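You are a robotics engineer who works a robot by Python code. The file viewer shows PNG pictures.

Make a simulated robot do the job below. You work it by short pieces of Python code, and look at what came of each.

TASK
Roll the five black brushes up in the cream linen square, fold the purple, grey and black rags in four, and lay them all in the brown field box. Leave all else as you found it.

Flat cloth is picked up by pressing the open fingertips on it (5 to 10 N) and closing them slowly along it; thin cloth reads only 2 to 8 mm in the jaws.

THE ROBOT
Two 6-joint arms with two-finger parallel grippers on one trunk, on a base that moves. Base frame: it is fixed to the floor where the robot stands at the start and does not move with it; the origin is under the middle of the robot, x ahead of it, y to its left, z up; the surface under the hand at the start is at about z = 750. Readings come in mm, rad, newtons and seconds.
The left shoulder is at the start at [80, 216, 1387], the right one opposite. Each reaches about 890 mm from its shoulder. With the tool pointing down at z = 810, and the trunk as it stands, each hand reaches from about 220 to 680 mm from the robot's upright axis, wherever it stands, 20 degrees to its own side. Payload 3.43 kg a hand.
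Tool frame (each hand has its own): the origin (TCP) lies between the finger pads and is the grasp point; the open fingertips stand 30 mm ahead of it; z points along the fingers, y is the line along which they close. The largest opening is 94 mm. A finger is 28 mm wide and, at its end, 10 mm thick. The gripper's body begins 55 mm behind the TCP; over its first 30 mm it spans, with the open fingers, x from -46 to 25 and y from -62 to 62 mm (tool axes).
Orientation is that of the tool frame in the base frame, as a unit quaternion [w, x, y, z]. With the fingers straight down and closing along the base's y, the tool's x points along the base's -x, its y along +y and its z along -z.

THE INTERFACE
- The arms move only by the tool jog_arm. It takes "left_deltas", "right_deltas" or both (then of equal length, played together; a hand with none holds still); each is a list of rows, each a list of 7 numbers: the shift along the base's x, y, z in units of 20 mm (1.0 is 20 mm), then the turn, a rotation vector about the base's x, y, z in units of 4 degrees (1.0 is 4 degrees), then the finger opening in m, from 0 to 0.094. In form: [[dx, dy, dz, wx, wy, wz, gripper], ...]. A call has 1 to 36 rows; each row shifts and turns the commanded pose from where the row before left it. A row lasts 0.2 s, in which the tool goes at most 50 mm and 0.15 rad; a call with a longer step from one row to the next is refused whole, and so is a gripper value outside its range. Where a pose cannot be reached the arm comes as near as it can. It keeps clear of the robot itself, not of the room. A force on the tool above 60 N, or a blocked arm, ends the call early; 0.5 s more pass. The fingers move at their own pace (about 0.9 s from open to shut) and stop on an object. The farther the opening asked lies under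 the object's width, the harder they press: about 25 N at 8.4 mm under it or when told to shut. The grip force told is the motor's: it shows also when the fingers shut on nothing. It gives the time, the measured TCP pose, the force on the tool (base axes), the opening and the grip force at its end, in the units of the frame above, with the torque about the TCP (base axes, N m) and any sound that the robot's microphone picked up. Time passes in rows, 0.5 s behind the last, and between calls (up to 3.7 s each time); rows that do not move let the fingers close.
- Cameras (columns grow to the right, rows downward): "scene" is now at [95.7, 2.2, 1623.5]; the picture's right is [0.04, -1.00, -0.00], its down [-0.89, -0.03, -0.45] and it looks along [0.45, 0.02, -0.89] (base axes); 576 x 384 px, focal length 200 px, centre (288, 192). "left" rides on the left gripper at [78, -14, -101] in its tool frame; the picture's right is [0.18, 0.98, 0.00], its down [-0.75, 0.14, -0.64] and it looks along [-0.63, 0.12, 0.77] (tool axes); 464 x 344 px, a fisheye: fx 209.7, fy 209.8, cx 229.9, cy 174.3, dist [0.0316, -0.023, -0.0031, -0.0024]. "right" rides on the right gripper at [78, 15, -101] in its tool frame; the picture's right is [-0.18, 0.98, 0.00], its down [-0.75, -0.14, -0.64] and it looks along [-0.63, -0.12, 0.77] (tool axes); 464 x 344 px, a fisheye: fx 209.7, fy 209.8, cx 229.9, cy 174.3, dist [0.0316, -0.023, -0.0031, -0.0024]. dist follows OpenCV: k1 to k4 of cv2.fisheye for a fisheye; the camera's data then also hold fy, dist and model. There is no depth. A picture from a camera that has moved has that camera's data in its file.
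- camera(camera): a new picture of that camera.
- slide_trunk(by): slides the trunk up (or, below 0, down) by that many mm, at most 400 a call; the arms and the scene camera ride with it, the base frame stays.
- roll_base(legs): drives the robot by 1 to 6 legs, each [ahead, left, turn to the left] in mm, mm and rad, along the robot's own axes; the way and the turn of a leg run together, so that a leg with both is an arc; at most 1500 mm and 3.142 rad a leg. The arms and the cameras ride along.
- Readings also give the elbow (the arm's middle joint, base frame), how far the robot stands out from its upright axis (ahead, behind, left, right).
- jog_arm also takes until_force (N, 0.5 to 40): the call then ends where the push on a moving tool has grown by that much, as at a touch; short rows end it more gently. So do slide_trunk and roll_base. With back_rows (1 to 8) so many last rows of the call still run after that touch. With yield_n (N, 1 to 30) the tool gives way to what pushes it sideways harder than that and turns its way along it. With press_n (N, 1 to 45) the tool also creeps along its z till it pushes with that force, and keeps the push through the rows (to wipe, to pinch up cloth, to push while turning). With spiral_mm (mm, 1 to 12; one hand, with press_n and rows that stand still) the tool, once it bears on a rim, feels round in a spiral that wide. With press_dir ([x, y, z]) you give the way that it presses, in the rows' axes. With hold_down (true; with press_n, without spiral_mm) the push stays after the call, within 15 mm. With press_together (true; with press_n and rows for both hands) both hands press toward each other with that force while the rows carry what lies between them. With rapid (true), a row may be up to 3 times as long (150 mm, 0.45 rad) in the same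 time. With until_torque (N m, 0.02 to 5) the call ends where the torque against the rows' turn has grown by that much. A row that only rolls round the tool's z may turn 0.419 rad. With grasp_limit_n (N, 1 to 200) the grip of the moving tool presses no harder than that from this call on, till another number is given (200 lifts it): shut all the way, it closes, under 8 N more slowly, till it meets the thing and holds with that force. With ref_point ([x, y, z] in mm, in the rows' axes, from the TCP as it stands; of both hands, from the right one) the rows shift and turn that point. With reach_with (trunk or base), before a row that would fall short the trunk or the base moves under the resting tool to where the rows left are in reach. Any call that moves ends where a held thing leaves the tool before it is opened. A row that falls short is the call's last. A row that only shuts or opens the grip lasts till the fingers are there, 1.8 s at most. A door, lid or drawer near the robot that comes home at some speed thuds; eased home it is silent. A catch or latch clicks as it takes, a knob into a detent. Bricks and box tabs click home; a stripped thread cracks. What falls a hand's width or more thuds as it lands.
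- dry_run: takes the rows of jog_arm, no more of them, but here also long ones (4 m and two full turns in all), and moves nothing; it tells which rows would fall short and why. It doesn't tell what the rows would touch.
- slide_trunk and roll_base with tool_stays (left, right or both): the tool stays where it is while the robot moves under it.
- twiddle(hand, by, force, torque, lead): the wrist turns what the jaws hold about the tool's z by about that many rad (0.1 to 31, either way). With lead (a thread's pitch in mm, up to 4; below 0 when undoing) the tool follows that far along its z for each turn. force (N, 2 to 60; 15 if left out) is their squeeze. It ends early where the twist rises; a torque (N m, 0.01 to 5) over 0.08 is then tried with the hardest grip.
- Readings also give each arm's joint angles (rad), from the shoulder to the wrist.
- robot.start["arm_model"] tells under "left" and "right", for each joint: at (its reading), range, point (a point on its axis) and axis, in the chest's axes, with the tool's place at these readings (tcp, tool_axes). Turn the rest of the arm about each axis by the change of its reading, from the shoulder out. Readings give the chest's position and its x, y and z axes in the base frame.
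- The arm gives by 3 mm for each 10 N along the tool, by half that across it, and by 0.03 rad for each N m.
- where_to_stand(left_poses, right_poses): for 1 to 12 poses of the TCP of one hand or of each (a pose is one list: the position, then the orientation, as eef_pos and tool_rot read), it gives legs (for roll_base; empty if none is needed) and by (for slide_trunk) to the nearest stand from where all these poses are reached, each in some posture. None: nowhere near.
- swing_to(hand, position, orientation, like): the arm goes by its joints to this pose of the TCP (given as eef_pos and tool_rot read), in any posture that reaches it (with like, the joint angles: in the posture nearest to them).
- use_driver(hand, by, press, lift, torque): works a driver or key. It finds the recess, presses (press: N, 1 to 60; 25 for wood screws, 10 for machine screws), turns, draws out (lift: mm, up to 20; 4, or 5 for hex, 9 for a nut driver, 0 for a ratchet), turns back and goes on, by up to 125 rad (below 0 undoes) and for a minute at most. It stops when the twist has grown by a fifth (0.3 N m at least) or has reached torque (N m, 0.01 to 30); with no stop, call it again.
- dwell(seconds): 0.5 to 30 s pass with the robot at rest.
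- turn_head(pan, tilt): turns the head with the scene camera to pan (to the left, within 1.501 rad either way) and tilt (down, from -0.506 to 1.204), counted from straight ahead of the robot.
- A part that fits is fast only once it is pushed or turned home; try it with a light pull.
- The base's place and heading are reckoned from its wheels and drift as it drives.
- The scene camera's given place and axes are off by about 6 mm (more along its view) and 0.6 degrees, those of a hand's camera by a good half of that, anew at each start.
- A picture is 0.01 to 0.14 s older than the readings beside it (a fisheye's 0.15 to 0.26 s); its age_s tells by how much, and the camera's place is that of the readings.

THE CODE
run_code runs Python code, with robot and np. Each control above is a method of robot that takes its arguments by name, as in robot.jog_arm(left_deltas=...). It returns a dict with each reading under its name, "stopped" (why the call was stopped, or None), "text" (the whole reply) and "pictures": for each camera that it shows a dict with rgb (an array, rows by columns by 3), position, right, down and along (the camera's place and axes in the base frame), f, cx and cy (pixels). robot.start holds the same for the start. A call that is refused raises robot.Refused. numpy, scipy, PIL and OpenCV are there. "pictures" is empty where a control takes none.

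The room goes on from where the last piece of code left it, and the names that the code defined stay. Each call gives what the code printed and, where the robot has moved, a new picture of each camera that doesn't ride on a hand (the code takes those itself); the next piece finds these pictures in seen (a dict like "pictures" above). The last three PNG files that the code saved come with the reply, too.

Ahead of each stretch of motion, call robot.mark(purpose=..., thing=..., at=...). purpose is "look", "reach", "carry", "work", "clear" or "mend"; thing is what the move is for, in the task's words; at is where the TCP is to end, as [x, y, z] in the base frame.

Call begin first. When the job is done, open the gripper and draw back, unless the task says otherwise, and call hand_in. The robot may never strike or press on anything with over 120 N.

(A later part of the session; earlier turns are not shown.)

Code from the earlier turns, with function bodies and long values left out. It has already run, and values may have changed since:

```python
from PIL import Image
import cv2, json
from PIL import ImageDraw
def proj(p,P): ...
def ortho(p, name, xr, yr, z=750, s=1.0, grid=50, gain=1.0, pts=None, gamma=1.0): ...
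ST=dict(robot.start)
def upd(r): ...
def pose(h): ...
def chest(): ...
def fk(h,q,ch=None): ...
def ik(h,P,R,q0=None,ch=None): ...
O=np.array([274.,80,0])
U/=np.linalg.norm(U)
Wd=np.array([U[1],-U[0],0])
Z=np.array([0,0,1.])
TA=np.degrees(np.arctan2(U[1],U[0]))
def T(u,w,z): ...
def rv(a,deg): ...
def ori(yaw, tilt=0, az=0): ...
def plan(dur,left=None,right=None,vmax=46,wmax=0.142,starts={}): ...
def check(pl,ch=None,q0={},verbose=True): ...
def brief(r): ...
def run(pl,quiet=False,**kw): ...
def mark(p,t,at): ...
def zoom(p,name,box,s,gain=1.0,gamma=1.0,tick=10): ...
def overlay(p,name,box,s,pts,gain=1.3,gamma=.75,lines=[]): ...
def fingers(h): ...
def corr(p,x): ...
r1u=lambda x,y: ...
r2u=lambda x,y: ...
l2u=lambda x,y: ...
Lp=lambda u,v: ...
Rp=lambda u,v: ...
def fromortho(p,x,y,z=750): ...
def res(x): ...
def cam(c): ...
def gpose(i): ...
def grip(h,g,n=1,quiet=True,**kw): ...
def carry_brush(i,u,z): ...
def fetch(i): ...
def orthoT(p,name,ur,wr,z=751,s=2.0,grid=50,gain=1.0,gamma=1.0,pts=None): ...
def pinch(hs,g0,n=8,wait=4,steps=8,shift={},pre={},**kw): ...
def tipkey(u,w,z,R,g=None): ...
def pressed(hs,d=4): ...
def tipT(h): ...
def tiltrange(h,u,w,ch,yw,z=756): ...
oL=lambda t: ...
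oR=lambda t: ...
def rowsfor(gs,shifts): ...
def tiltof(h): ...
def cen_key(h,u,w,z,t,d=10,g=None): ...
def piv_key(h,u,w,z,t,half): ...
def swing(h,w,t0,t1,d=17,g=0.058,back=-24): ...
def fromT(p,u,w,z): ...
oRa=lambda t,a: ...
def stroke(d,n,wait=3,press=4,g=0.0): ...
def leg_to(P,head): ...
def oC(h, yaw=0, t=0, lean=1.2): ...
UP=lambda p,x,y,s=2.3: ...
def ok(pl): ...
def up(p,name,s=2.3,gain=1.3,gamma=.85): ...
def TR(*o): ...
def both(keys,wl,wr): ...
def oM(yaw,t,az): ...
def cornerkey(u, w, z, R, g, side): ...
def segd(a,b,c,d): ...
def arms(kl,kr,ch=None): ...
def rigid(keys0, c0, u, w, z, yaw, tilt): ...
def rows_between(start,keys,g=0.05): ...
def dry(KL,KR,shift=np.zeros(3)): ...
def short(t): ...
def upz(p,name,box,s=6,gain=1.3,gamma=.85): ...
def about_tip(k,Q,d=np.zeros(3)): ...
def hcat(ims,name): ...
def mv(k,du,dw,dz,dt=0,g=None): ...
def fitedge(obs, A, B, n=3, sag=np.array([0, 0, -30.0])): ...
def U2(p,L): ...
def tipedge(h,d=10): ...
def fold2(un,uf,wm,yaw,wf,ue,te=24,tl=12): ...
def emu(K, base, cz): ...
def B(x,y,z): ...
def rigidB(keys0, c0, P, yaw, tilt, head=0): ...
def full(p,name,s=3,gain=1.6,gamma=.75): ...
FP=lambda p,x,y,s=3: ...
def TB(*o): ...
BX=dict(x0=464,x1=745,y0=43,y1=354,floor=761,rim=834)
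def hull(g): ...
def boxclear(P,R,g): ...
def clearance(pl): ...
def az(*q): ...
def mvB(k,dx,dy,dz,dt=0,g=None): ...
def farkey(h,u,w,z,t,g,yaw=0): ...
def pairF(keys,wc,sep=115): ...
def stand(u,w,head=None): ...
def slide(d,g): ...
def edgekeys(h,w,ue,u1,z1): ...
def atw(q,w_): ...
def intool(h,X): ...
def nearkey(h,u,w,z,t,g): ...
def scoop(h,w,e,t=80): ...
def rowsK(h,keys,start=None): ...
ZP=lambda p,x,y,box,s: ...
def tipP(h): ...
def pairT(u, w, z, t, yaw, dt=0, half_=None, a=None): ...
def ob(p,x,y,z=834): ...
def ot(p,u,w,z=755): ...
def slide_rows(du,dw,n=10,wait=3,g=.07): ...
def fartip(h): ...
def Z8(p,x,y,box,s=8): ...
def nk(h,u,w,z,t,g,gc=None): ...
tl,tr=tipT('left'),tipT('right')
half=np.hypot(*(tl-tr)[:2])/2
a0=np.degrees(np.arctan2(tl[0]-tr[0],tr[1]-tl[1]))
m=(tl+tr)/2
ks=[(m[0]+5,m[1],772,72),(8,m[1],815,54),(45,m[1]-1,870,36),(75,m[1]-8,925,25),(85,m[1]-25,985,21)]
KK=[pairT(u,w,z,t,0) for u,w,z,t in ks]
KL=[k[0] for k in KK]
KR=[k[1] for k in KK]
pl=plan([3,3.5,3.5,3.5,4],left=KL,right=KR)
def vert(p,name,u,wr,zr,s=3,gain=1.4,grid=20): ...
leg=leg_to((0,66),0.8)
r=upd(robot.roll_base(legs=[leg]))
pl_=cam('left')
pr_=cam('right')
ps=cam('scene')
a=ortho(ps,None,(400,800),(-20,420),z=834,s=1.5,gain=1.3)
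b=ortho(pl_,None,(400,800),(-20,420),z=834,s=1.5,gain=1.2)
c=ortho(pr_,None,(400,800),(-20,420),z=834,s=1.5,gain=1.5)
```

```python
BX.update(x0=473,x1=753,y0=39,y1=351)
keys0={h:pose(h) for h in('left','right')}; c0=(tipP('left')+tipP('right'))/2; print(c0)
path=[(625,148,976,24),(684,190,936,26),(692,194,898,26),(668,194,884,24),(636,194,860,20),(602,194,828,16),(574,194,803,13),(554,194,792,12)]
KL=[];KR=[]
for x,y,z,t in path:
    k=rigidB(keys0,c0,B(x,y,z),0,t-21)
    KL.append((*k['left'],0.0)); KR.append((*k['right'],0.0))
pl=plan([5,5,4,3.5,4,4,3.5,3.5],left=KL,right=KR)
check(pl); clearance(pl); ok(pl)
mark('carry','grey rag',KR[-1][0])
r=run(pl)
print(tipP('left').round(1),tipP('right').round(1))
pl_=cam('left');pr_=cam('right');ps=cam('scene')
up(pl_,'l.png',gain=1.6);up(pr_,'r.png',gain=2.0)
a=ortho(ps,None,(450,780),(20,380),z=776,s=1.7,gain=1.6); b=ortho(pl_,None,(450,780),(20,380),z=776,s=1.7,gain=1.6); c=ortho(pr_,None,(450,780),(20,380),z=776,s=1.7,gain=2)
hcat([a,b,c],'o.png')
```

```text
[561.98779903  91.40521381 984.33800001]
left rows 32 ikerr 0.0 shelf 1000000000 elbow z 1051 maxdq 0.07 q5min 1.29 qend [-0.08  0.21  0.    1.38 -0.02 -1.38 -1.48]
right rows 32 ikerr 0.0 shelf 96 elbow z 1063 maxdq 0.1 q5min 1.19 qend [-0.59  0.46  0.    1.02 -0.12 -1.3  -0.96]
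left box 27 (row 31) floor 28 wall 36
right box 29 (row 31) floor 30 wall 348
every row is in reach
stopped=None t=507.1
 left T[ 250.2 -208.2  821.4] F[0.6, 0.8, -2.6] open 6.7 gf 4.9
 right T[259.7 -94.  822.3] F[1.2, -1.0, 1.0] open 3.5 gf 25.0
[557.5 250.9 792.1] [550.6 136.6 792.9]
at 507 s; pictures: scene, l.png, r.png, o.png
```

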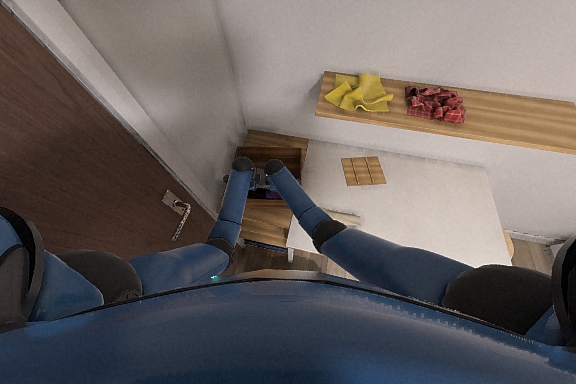

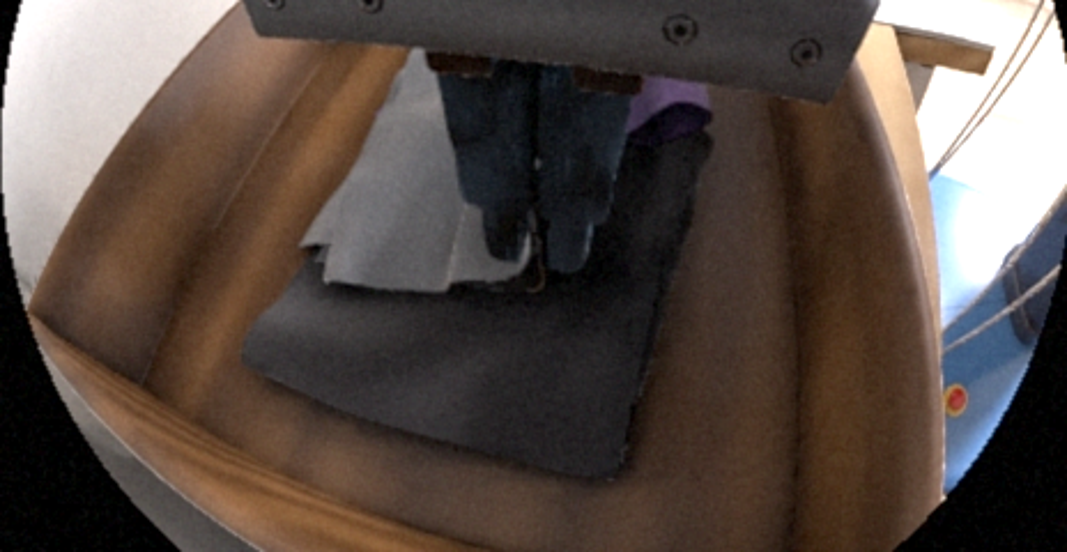

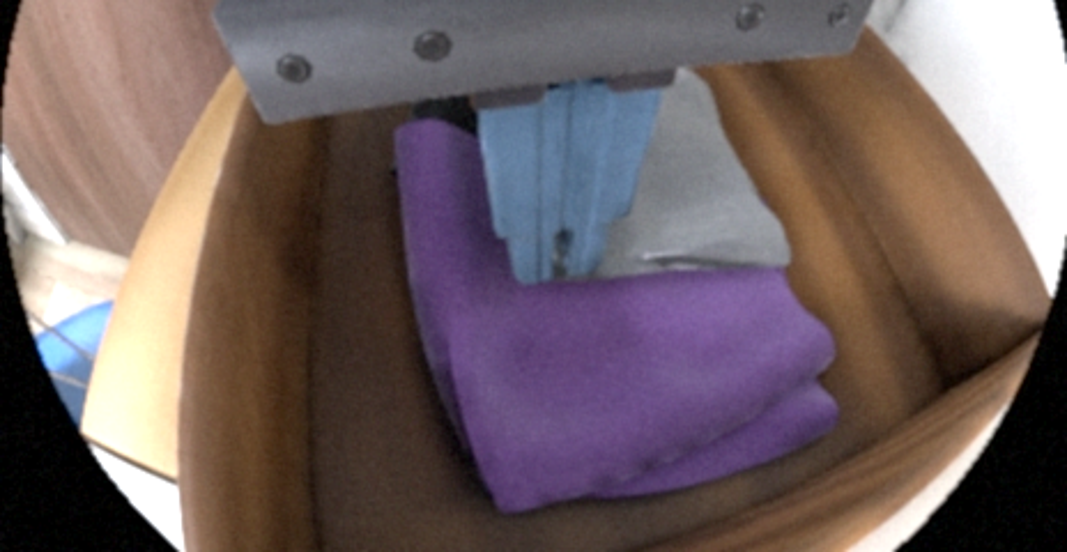

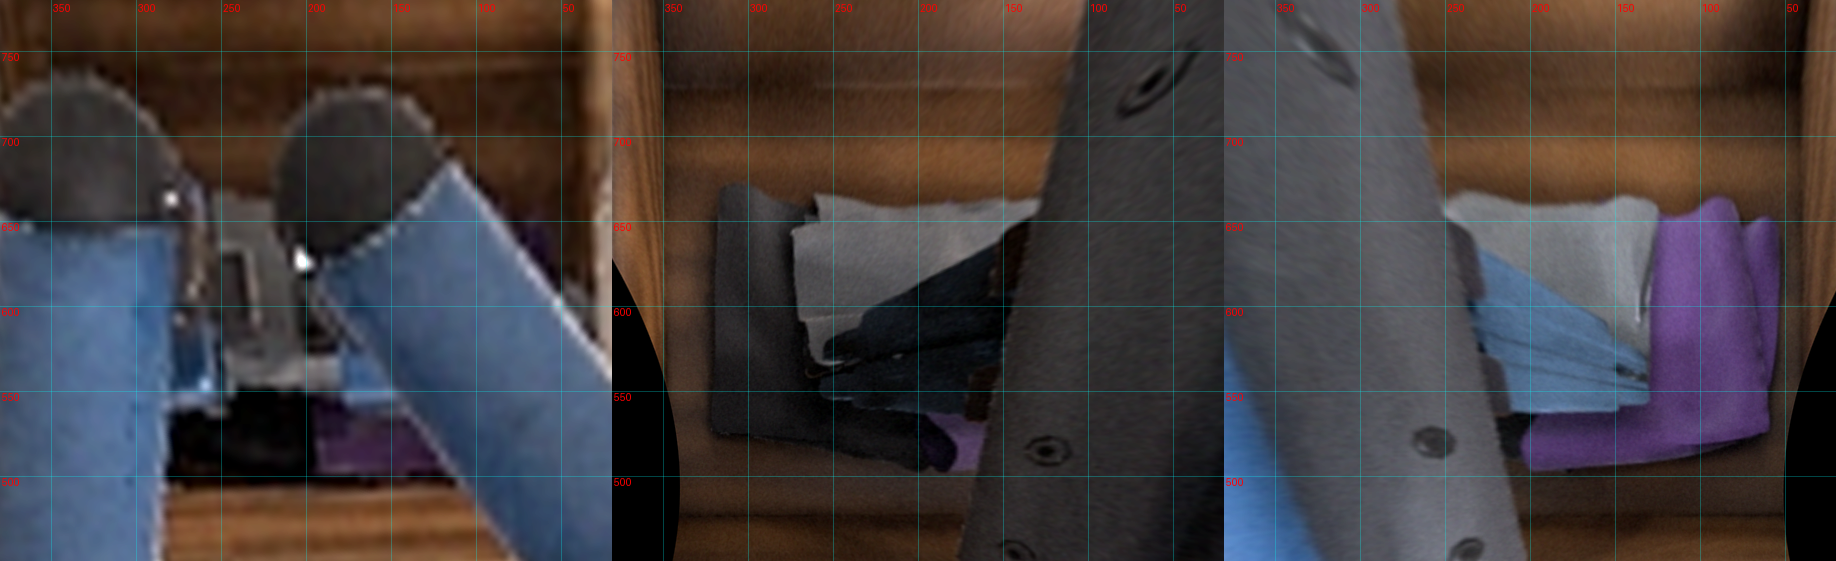

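```python
seq=[(-8,0,0,-4,0),(-10,0,3,-4,.018),(-14,0,11,-3,.028),(-30,0,22,-2,.028),(-40,-2,60,0,.035),(-48,-12,108,0,.05)]
kl,kr=pose('left'),pose('right')
KL=[mvB(kl,*s) for s in seq]; KR=[mvB(kr,*s) for s in seq]
pl=plan([3,3,3,3,3,4],left=KL,right=KR)
check(pl); clearance(pl); ok(pl)
mark('clear','grey rag',KR[-1][0])
r=run(pl)
print(tipP('left').round(1),tipP('right').round(1))
pl_=cam('left');pr_=cam('right');ps=cam('scene')
up(pl_,'l.png',gain=1.6);up(pr_,'r.png',gain=1.8)
a=ortho(ps,None,(450,780),(20,380),z=778,s=1.7,gain=1.6); b=ortho(pl_,None,(450,780),(20,380),z=778,s=1.7,gain=1.6); c=ortho(pr_,None,(450,780),(20,380),z=778,s=1.7,gain=2)
hcat([a,b,c],'o.png')
```

```text
left rows 19 ikerr 0.0 shelf 1000000000 elbow z 1041 maxdq 0.06 q5min 1.38 qend [-0.12  0.11  0.    1.86 -0.03 -1.75 -1.45]
right rows 19 ikerr 0.0 shelf 199 elbow z 1065 maxdq 0.07 q5min 1.3 qend [-0.63  0.32  0.    1.57 -0.12 -1.72 -0.97]
left box 13 (row 12) floor 29 wall 51
right box 10 (row 12) floor 30 wall 363
every row is in reach
stopped=None t=511.2
 left T[ 204.8 -189.5  928.8] F[0.5, 2.0, -4.5] open 49.7 gf 0.1
 right T[213.6 -75.8 930.3] F[1.0, -0.5, -1.0] open 49.5 gf 0.1
[509.7 238.8 899.4] [502.4 125.2 900.9]
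at 511 s; pictures: scene, l.png, r.png, o.png
```

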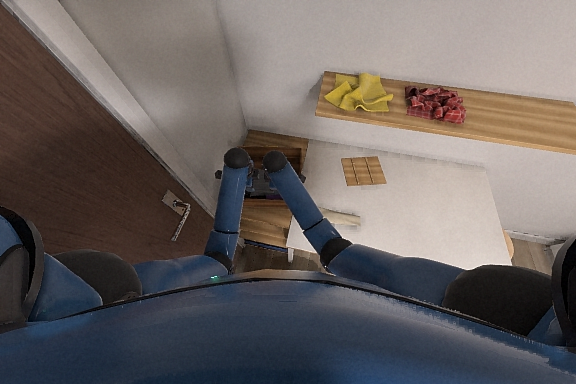

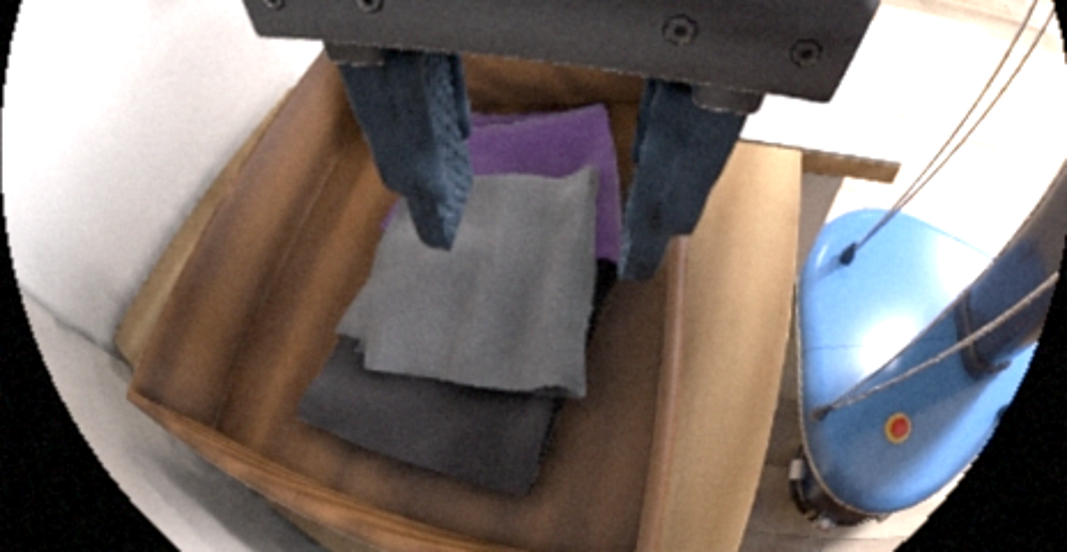

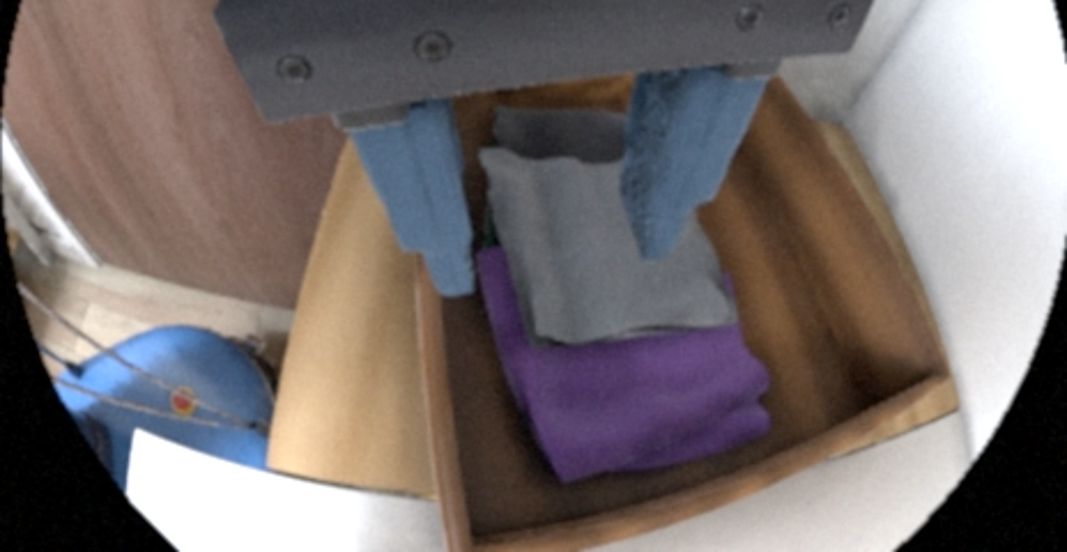

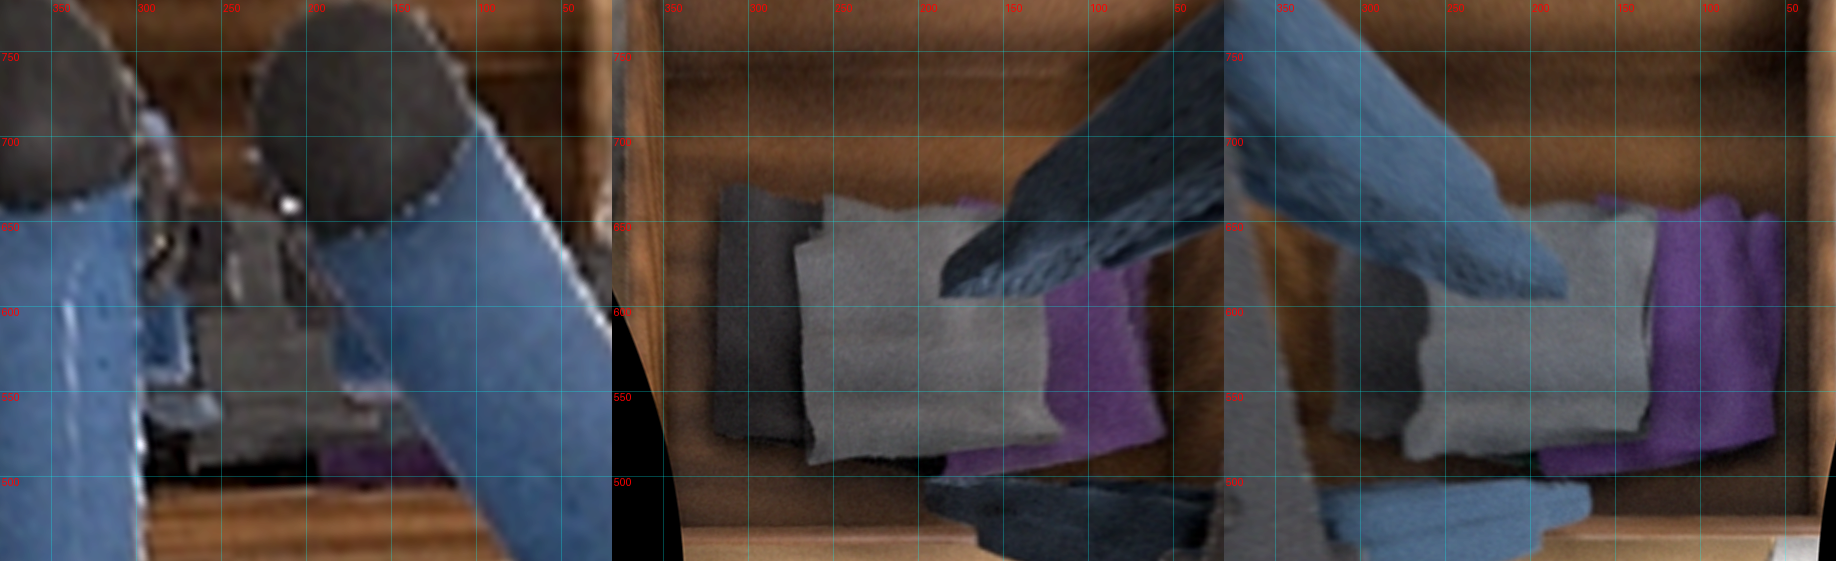

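```python
orthoT(ps,'o.png',(60,320),(-40,360),z=765,s=3,gain=1.2,grid=20)
def reach(h,P,R,cz):
    K=emu([(P,R)],(ST['robot x, y, heading'][0],ST['robot x, y, heading'][1],np.degrees(ST['robot x, y, heading'][2])),cz)[0]
    q,e=ik(h,K[0],K[1],np.array(ST[h+'_joint angles']),None)
    return round(float(e),1),q.round(2)
for cz in (1398,1340,1290):
    print('chest',cz)
    for h,w_,o in(('left',98,oL),('right',211,oR)):
        for t in (0,10):
            k=tipkey(192,w_,753,o(t)); print(' pick',h,t,reach(h,k[0],k[1],cz))
    for h,y,yaw in(('left',262,-90),('right',149,90)):
        for t in (10,15,20,25):
            R=ori(yaw,t,0); print(' put',h,t,reach(h,B(708,y,766)-30*R[:,2],R,cz))
```

```text
chest 1398
 pick left 0 (0.0, array([-0.73,  0.44,  0.  ,  0.94, -0.  , -1.38, -1.  ]))
 pick left 10 (0.0, array([-0.78,  0.32,  0.  ,  1.11, -0.11, -1.29, -0.93]))
 pick right 0 (0.0, array([ 0.02, -0.01,  0.  ,  1.54,  0.  , -1.54, -1.44]))
 pick right 10 (0.0, array([ 0.  , -0.12,  0.  ,  1.65, -0.03, -1.36, -1.42]))
 put left 10 (22.9, array([-0.04,  0.86,  0.  ,  0.22, -0.01, -0.84, -1.54]))
 put left 15 (11.9, array([-0.04,  0.84,  0.  ,  0.22, -0.01, -0.77, -1.53]))
 put left 20 (1.7, array([-0.04,  0.82,  0.  ,  0.22, -0.02, -0.69, -1.53]))
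 put left 25 (0.0, array([-0.04,  0.65,  0.  ,  0.53, -0.02, -0.75, -1.53]))
 put right 10 (69.9, array([-0.46,  0.89,  0.  ,  0.22, -0.09, -0.77, -1.05]))
 put right 15 (61.0, array([-0.47,  0.87,  0.  ,  0.22, -0.15, -0.71, -1.  ]))
 put right 20 (53.1, array([-0.49,  0.86,  0.  ,  0.22, -0.23, -0.66, -0.94]))
 put right 25 (46.2, array([-0.5 ,  0.84,  0.  ,  0.22, -0.31, -0.6 , -0.86]))
chest 1340
 pick left 0 (0.0, array([-0.73,  0.4 ,  0.  ,  1.19, -0.  , -1.59, -1.  ]))
 pick left 10 (0.0, array([-0.78,  0.29,  0.  ,  1.34, -0.1 , -1.49, -0.95]))
 pick right 0 (0.0, array([ 0.02, -0.02,  0.  ,  1.74,  0.  , -1.72, -1.44]))
 pick right 10 (0.0, array([ 0.  , -0.13,  0.  ,  1.84, -0.03, -1.54, -1.42]))
 put left 10 (0.0, array([-0.04,  0.85,  0.  ,  0.4 , -0.01, -1.08, -1.54]))
 put left 15 (0.0, array([-0.04,  0.71,  0.  ,  0.68, -0.01, -1.12, -1.54]))
 put left 20 (0.0, array([-0.04,  0.61,  0.  ,  0.83, -0.01, -1.09, -1.54]))
 put left 25 (0.0, array([-0.04,  0.54,  0.  ,  0.93, -0.02, -1.03, -1.53]))
 put right 10 (45.0, array([-0.46,  0.96,  0.  ,  0.22, -0.09, -0.9 , -1.06]))
 put right 15 (35.0, array([-0.48,  0.95,  0.  ,  0.22, -0.15, -0.84, -1.01]))
 put right 20 (25.9, array([-0.49,  0.94,  0.  ,  0.22, -0.22, -0.79, -0.95]))
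 put right 25 (17.8, array([-0.51,  0.92,  0.  ,  0.22, -0.3 , -0.73, -0.88]))
chest 1290
 pick left 0 (0.0, array([-0.73,  0.39,  0.  ,  1.35, -0.  , -1.74, -1.  ]))
 pick left 10 (0.0, array([-0.78,  0.29,  0.  ,  1.49, -0.1 , -1.64, -0.96]))
 pick right 0 (0.0, array([ 0.02, -0.  ,  0.  ,  1.88,  0.  , -1.88, -1.44]))
 pick right 10 (0.0, array([ 0.  , -0.11,  0.  ,  1.98, -0.03, -1.7 , -1.43]))
 put left 10 (0.0, array([-0.04,  0.75,  0.  ,  0.78, -0.01, -1.35, -1.54]))
 put left 15 (0.0, array([-0.04,  0.66,  0.  ,  0.93, -0.01, -1.32, -1.54]))
 put left 20 (0.0, array([-0.04,  0.58,  0.  ,  1.04, -0.01, -1.27, -1.54]))
 put left 25 (0.0, array([-0.04,  0.51,  0.  ,  1.13, -0.01, -1.21, -1.54]))
 put right 10 (27.0, array([-0.46,  1.04,  0.  ,  0.22, -0.09, -1.02, -1.06]))
 put right 15 (16.3, array([-0.48,  1.02,  0.  ,  0.22, -0.14, -0.97, -1.02]))
 put right 20 (6.4, array([-0.49,  1.01,  0.  ,  0.22, -0.21, -0.91, -0.97]))
 put right 25 (0.0, array([-0.51,  0.9 ,  0.  ,  0.41, -0.26, -0.95, -0.94]))
at 511 s; pictures: o.png
```

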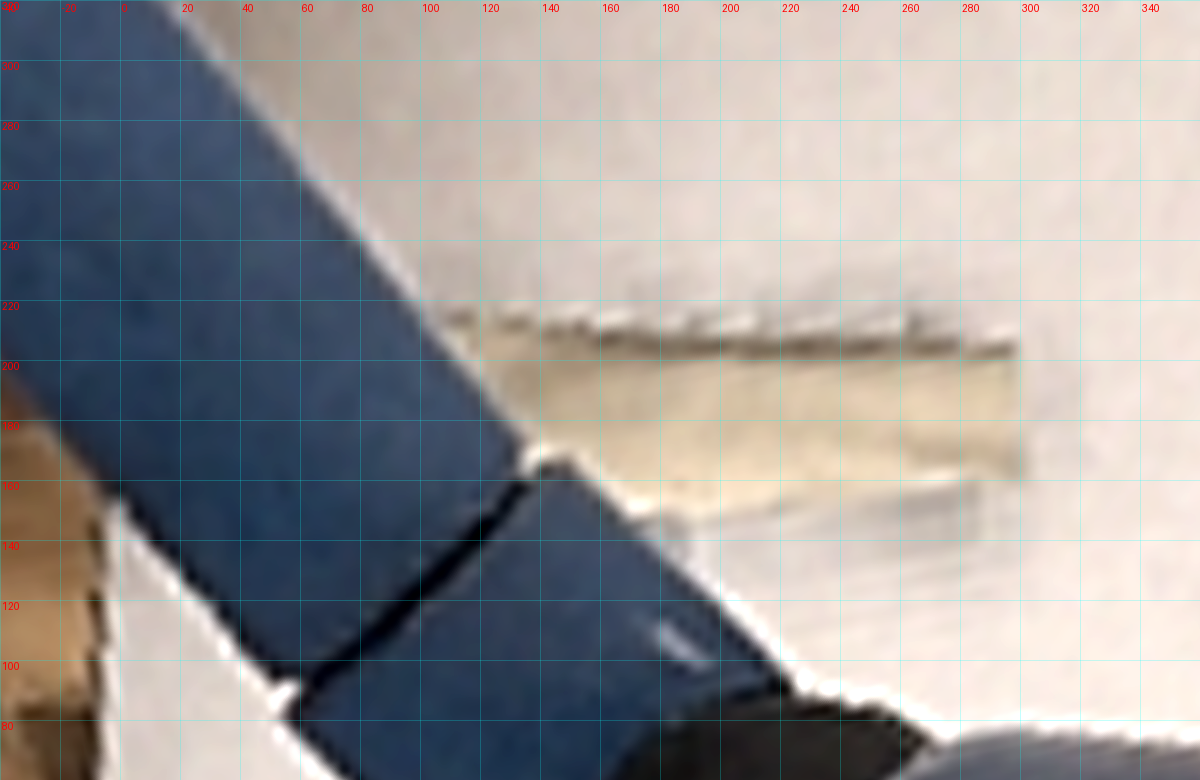

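```python
base=(ST['robot x, y, heading'][0],ST['robot x, y, heading'][1],np.degrees(ST['robot x, y, heading'][2]))
def pairB(x,y,z,t,yaw,g=None,hh=56.7):
    Q=rv(Z,yaw); out=[]
    for s,yy in((1,-90),(-1,90)):
        R=ori(yaw+yy,t,yaw); out.append((B(x,y,z)+Q@B(0,s*hh,0)-30*R[:,2],R,g))
    return out
c=T(185,154,753); print(c)
for cz in (1268,1250):
    ks=[(c[0],c[1],800,0,TA),(c[0],c[1],753,0,TA),(c[0]+10,c[1]+10,850,5,TA),(500,0,895,12,-5),(600,140,890,18,-2),(680,195,850,20,0),(695,200,790,20,0),(708,200,766,20,0)]
    KK=[pairB(*k) for k in ks]; KL=emu([k[0] for k in KK],base,cz); KR=emu([k[1] for k in KK],base,cz)
    print(cz,short(dry(KL,KR)))
    for h,K in(('left',KL),('right',KR)):
        q=np.array(ST[h+'_joint angles'])
        for k in K:
            q,e=ik(h,k[0],k[1],q,None); pts=fk(h,q,None)[2]; print(' ',h,round(float(e),1),q.round(2),'elbow',(pts[3]-B(0,0,1398-cz)).round(),'wrist',(pts[5]-B(0,0,1398-cz)).round())
print([(j['range']) for j in robot.start['arm_model']['left']['joints']] if 'joints' in robot.start['arm_model']['left'] else robot.start['arm_model']['left'].keys())
```

```text
[435.43753366 -98.5466962  753.        ]
1268 left hand would fall short: row 1, 3, 4, 5 (row 1: the arm would meet the other arm; short by 26.0 mm | right hand would fall short: row 1, 3, 4, 5 (row 1: joint 5 at its end (1 is at the shoulder); short by 71.0 mm
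  left 0.0 [-0.73  0.41  0.    1.55 -0.   -1.96 -0.99] elbow [212. 161. 950.] wrist [ 443.  -42. 1035.]
  left 0.0 [-0.73  0.38  0.    1.44 -0.   -1.82 -0.99] elbow [206. 167. 945.] wrist [443. -42. 988.]
  left 7.4 [-0.73  0.4   0.    1.71 -0.05 -2.01 -1.02] elbow [211. 164. 948.] wrist [ 430.  -27. 1079.]
  left 15.2 [-0.54  0.35  0.    1.91 -0.1  -2.01 -1.19] elbow [217. 199. 940.] wrist [ 449.   65. 1114.]
  left 0.0 [-0.19  0.42  0.    1.8  -0.05 -1.9  -1.45] elbow [258. 247. 952.] wrist [ 529.  199. 1113.]
  left 0.0 [-0.06  0.53  0.    1.46 -0.02 -1.64 -1.52] elbow [295. 268. 975.] wrist [ 600.  252. 1071.]
  left 0.0 [-0.05  0.54  0.    1.25 -0.01 -1.45 -1.53] elbow [297. 270. 976.] wrist [ 615.  257. 1011.]
  left 0.0 [-0.05  0.58  0.    1.11 -0.01 -1.34 -1.53] elbow [308. 270. 985.] wrist [628. 257. 987.]
  right 15.7 [ 0.02 -0.01  0.    2.08  0.   -2.01 -1.44] elbow [ 119. -153.  905.] wrist [ 415. -155. 1026.]
  right 0.0 [ 0.02 -0.01  0.    1.95  0.   -1.95 -1.44] elbow [ 118. -153.  905.] wrist [ 427. -155.  988.]
  right 28.0 [-0.02 -0.01  0.    2.22 -0.02 -2.01 -1.41] elbow [ 118. -151.  905.] wrist [ 395. -142. 1065.]
  right 26.0 [-0.26  0.18  0.    2.14 -0.09 -2.01 -1.27] elbow [ 180. -126.  918.] wrist [ 429.  -56. 1105.]
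  right 0.0 [-0.48  0.53  0.    1.61 -0.16 -1.86 -1.11] elbow [272. -51. 973.] wrist [ 525.   86. 1113.]
  right 0.0 [-0.5   0.75  0.    1.06 -0.17 -1.51 -1.07] elbow [ 323.  -17. 1029.] wrist [ 600.  138. 1071.]
  right 0.0 [-0.5   0.82  0.    0.75 -0.18 -1.27 -1.04] elbow [ 337.  -11. 1048.] wrist [ 615.  143. 1011.]
  right 0.0 [-0.49  0.94  0.    0.43 -0.19 -1.07 -1.01] elbow [ 360.   -2. 1085.] wrist [628. 143. 987.]
1250 left hand would fall short: row 1, 3, 4, 5 (row 1: the arm would meet the other arm; short by 64.0 mm | right hand would fall short: row 1, 3, 4, 5 (row 1: joint 5 at its end (1 is at the shoulder); short by 104.0 mm
  left 0.0 [-0.73  0.42  0.    1.58 -0.   -2.01 -0.99] elbow [216. 158. 934.] wrist [ 443.  -42. 1035.]
  left 0.0 [-0.73  0.39  0.    1.48 -0.   -1.87 -0.99] elbow [208. 165. 929.] wrist [443. -42. 988.]
  left 17.4 [-0.73  0.4   0.    1.75 -0.06 -2.01 -1.02] elbow [211. 164. 930.] wrist [ 427.  -24. 1073.]
  left 24.6 [-0.54  0.36  0.    1.94 -0.11 -2.01 -1.19] elbow [218. 198. 923.] wrist [ 444.   67. 1107.]
  left 0.0 [-0.19  0.45  0.    1.82 -0.05 -1.95 -1.45] elbow [266. 246. 939.] wrist [ 529.  199. 1113.]
  left 0.0 [-0.06  0.55  0.    1.49 -0.02 -1.69 -1.52] elbow [300. 267. 960.] wrist [ 600.  252. 1071.]
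  left 0.0 [-0.05  0.55  0.    1.3  -0.01 -1.5  -1.53] elbow [299. 270. 960.] wrist [ 615.  257. 1011.]
  left 0.0 [-0.05  0.58  0.    1.17 -0.01 -1.4  -1.53] elbow [309. 270. 967.] wrist [628. 257. 987.]
  right 25.6 [ 0.02 -0.01  0.    2.13  0.   -2.01 -1.44] elbow [ 116. -153.  887.] wrist [ 407. -155. 1020.]
  right 0.0 [ 0.02  0.01  0.    2.    0.   -2.   -1.44] elbow [ 124. -153.  888.] wrist [ 427. -155.  988.]
  right 37.6 [-0.02 -0.01  0.    2.26 -0.02 -2.01 -1.41] elbow [ 117. -151.  887.] wrist [ 387. -143. 1058.]
  right 35.4 [-0.26  0.18  0.    2.17 -0.09 -2.01 -1.27] elbow [ 181. -125.  900.] wrist [ 423.  -58. 1098.]
  right 0.0 [-0.48  0.55  0.    1.63 -0.17 -1.91 -1.12] elbow [278. -47. 960.] wrist [ 525.   86. 1113.]
  right 0.0 [-0.5   0.76  0.    1.1  -0.17 -1.56 -1.08] elbow [ 325.  -16. 1014.] wrist [ 600.  138. 1071.]
  right 0.0 [-0.5   0.81  0.    0.82 -0.17 -1.33 -1.05] elbow [ 336.  -12. 1027.] wrist [ 615.  143. 1011.]
  right 0.0 [-0.49  0.9   0.    0.58 -0.18 -1.17 -1.03] elbow [ 353.   -6. 1053.] wrist [628. 143. 987.]
dict_keys(['at', 'range', 'point', 'axis', 'slides', 'tcp', 'tool_axes'])
at 511 s; pictures: scene
```

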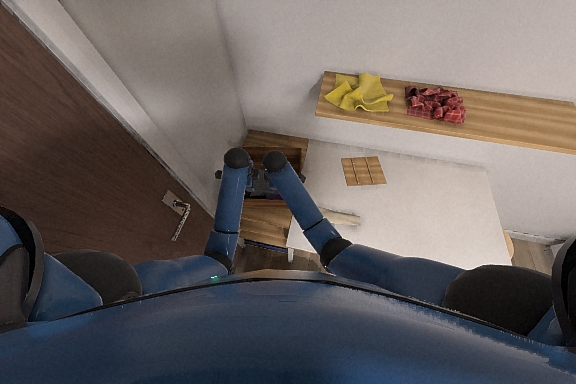

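```python
ks=[(480,60,905,7,-4,.07),(c[0]+3,c[1]+10,872,1,TA+.5,.08),(c[0],c[1],840,0,TA,.08)]
KK=[pairB(*k) for k in ks]; KL=[k[0] for k in KK]; KR=[k[1] for k in KK]
pl=plan([5,5,3],left=KL,right=KR); check(pl); clearance(pl); ok(pl)
mark('reach','brush roll',T(185,211,783))
r=run(pl)
print(tipT('left').round(1),tipT('right').round(1))
pl_=cam('left');pr_=cam('right');ps=cam('scene')
up(pl_,'l.png',gain=1.1);up(pr_,'r.png',gain=1.3)
b=orthoT(pl_,None,(100,280),(0,320),z=762,s=3,gain=1.0,grid=20); cc=orthoT(pr_,None,(100,280),(0,320),z=762,s=3,gain=1.3,grid=20)
hcat([b,cc],'o.png')
```

```text
left rows 13 ikerr 0.0 shelf 141 elbow z 1042 maxdq 0.08 q5min 1.69 qend [-0.73  0.37  0.    1.32 -0.   -1.69 -0.99]
right rows 13 ikerr 0.0 shelf 140 elbow z 1035 maxdq 0.1 q5min 1.72 qend [ 0.02 -0.03  0.    1.84  0.   -1.81 -1.44]
left box 57 (row 0) floor 79 wall 70
right box 59 (row 0) floor 79 wall 382
every row is in reach
stopped=None t=514.3
 left T[185.5  97.9 870.1] F[0.4, 1.8, -0.7] open 79.6 gf 0.1
 right T[184.8 211.1 869.7] F[-0.5, -1.0, 0.0] open 79.6 gf 0.0
[185.5  97.9 840.1] [184.8 211.2 839.7]
at 514 s; pictures: scene, l.png, r.png, o.png
```

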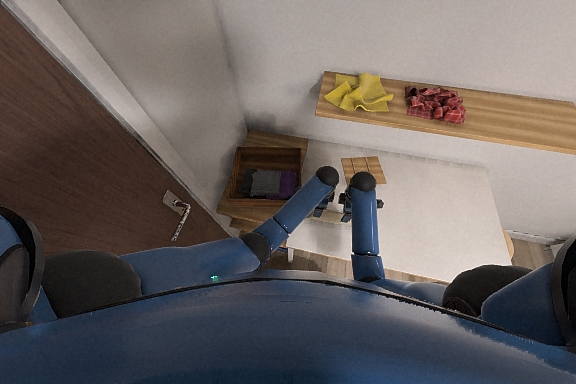

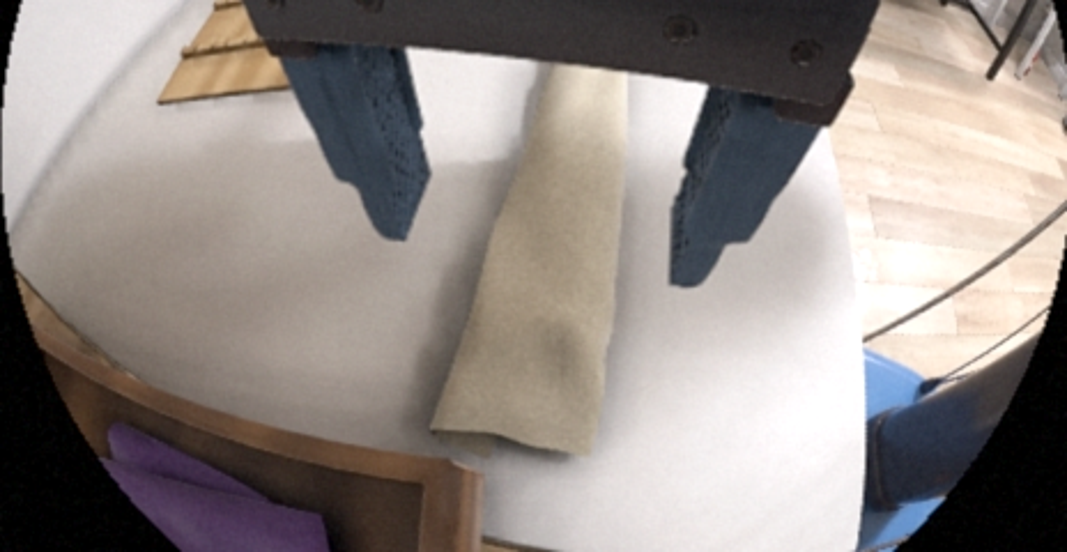

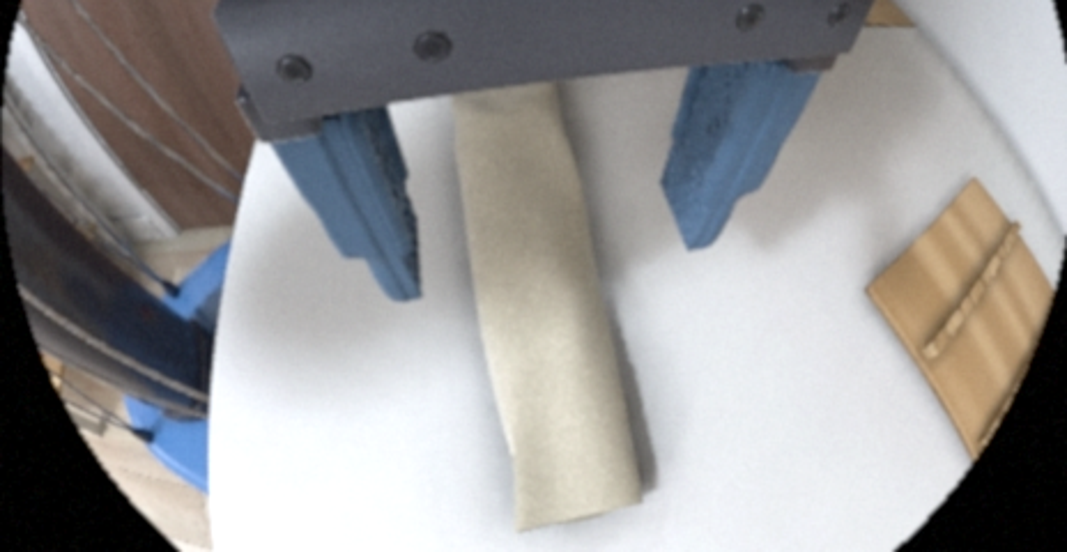

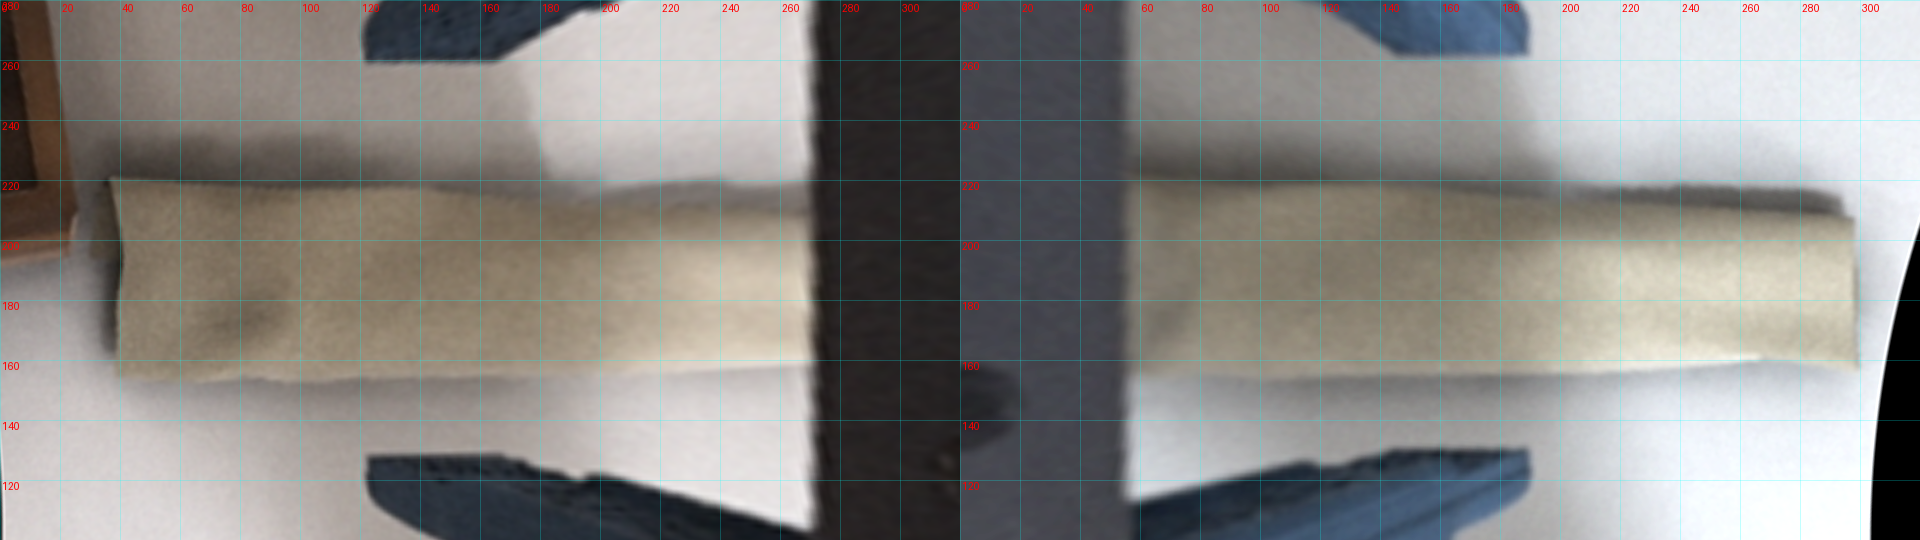

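```python
KL=[tipkey(186.3,98.5,790,oL(0),.086),tipkey(186.3,98.5,752.7,oL(0),.086)]
KR=[tipkey(184.6,212,790,oR(0),.08),tipkey(184.6,212,752.7,oR(0),.08)]
pl=plan([3,4],left=KL,right=KR); check(pl); clearance(pl); ok(pl)
mark('reach','brush roll',KR[-1][0])
r=run(pl)
print(tipT('left').round(1),tipT('right').round(1))
pl0=cam('left');pr0=cam('right')
assert not r['stopped'] and max(ST['left_force'][2],ST['right_force'][2])<6
r=grip(['left','right'],0.0,n=1,quiet=False,grasp_limit_n=7.5)
pl_=cam('left');pr_=cam('right');ps=cam('scene')
up(pl_,'l.png',gain=1.2);up(pr_,'r.png',gain=1.3)
up(pl0,'a.png',gain=1.2,s=1.8);up(pr0,'b.png',gain=1.3,s=1.8)
hcat([Image.open('a.png'),Image.open('b.png')],'o.png')
up(pl_,'l.png',gain=1.2);up(pr_,'r.png',gain=1.3)
```

```text
left rows 7 ikerr 0.0 shelf 143 elbow z 1074 maxdq 0.08 q5min 1.39 qend [-0.73  0.42  0.    0.96 -0.   -1.39 -0.99]
right rows 7 ikerr 0.0 shelf 144 elbow z 1034 maxdq 0.07 q5min 1.54 qend [ 0.02 -0.03  0.    1.57  0.   -1.54 -1.44]
left box 51 (row 6) floor -8 wall 358
right box 143 (row 6) floor -8 wall 670
every row is in reach
stopped=None t=516.1
 left T[186.4  97.9 783.4] F[1.2, 1.9, -1.8] open 85.6 gf 0.1
 right T[184.5 211.4 782.5] F[-1.8, -2.1, -0.4] open 79.6 gf 0.1
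[186.4  97.9 753.4] [184.4 211.5 752.5]
stopped=None t=521.2
 left T[185.8  98.3 782.8] F[-0.9, 0.3, -2.1] open 19.8 gf 6.5
 right T[184.9 211.5 783.2] F[0.1, -3.3, -0.1] open 19.8 gf 6.2
at 521 s; pictures: scene, o.png, l.png, r.png
```

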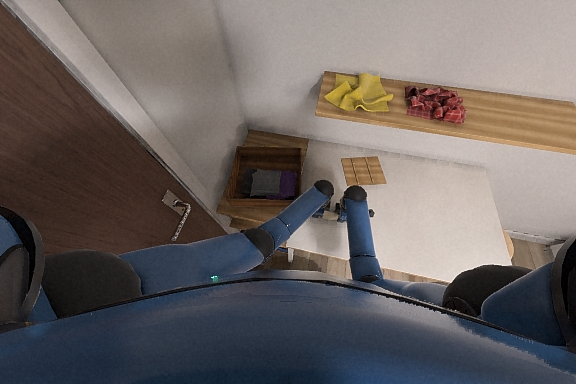

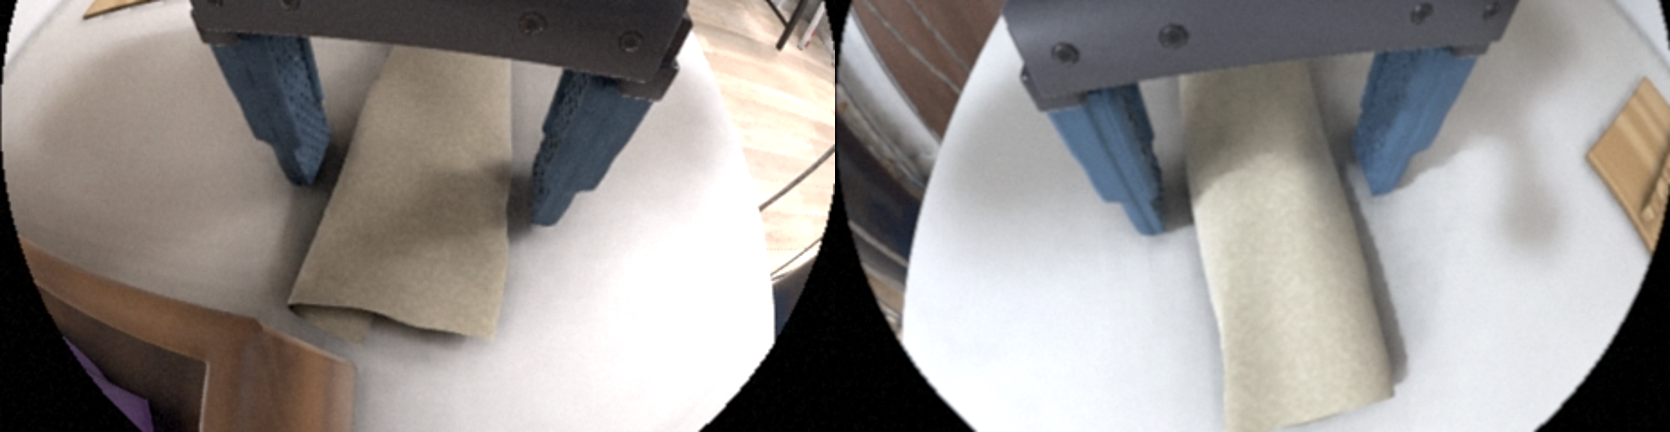

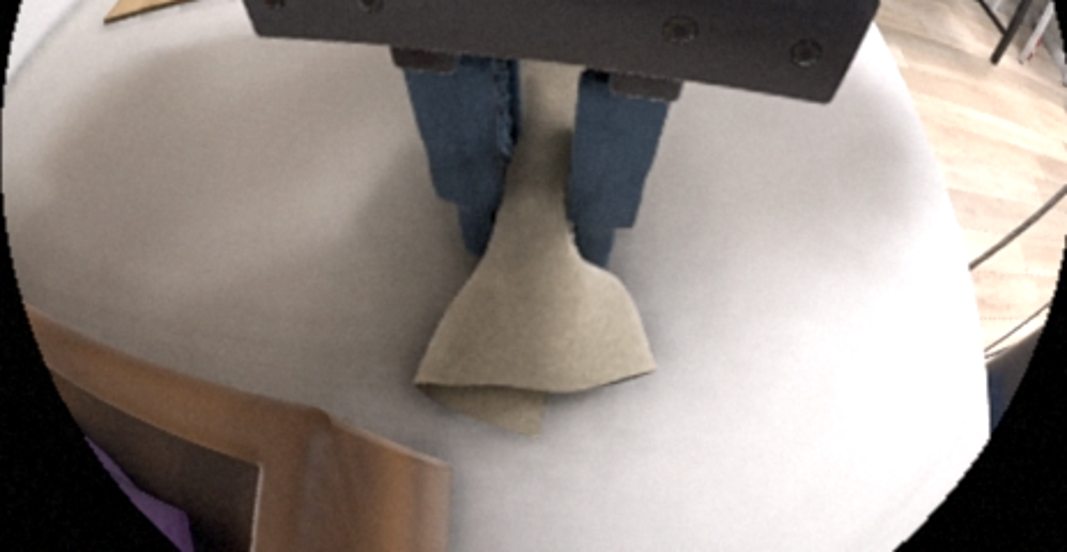

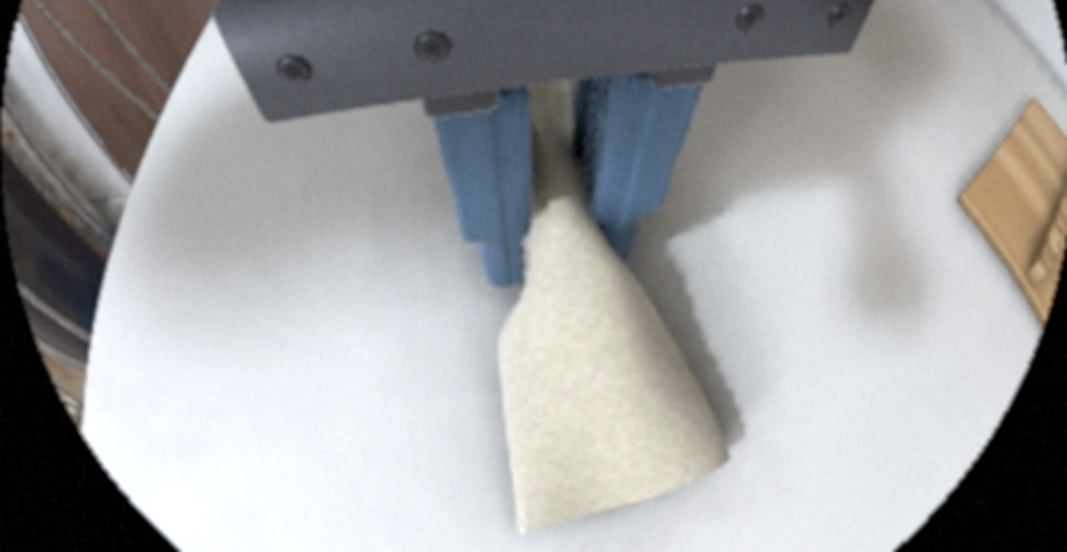

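```python
KL=[mv(pose('left'),0,4,45,0,0.0)]; KR=[mv(pose('right'),0,4,45,0,0.0)]
pl=plan([6],left=KL,right=KR)
mark('carry','brush roll',B(706,143,794))
r=run(pl)
pl_=cam('left');pr_=cam('right');ps=cam('scene')
up(pl_,'l.png',gain=1.2);up(pr_,'r.png',gain=1.3)
zoom(ps,'z.png',(280,170,390,250),9,gain=1.3)
```

```text
stopped=None t=522.7
 left T[186.5 101.7 827.6] F[0.5, 1.0, -5.8] open 17.9 gf 4.6
 right T[184.8 215.5 827.7] F[2.0, -0.8, -1.6] open 19.3 gf 4.6
at 523 s; pictures: scene, l.png, r.png, z.png
```

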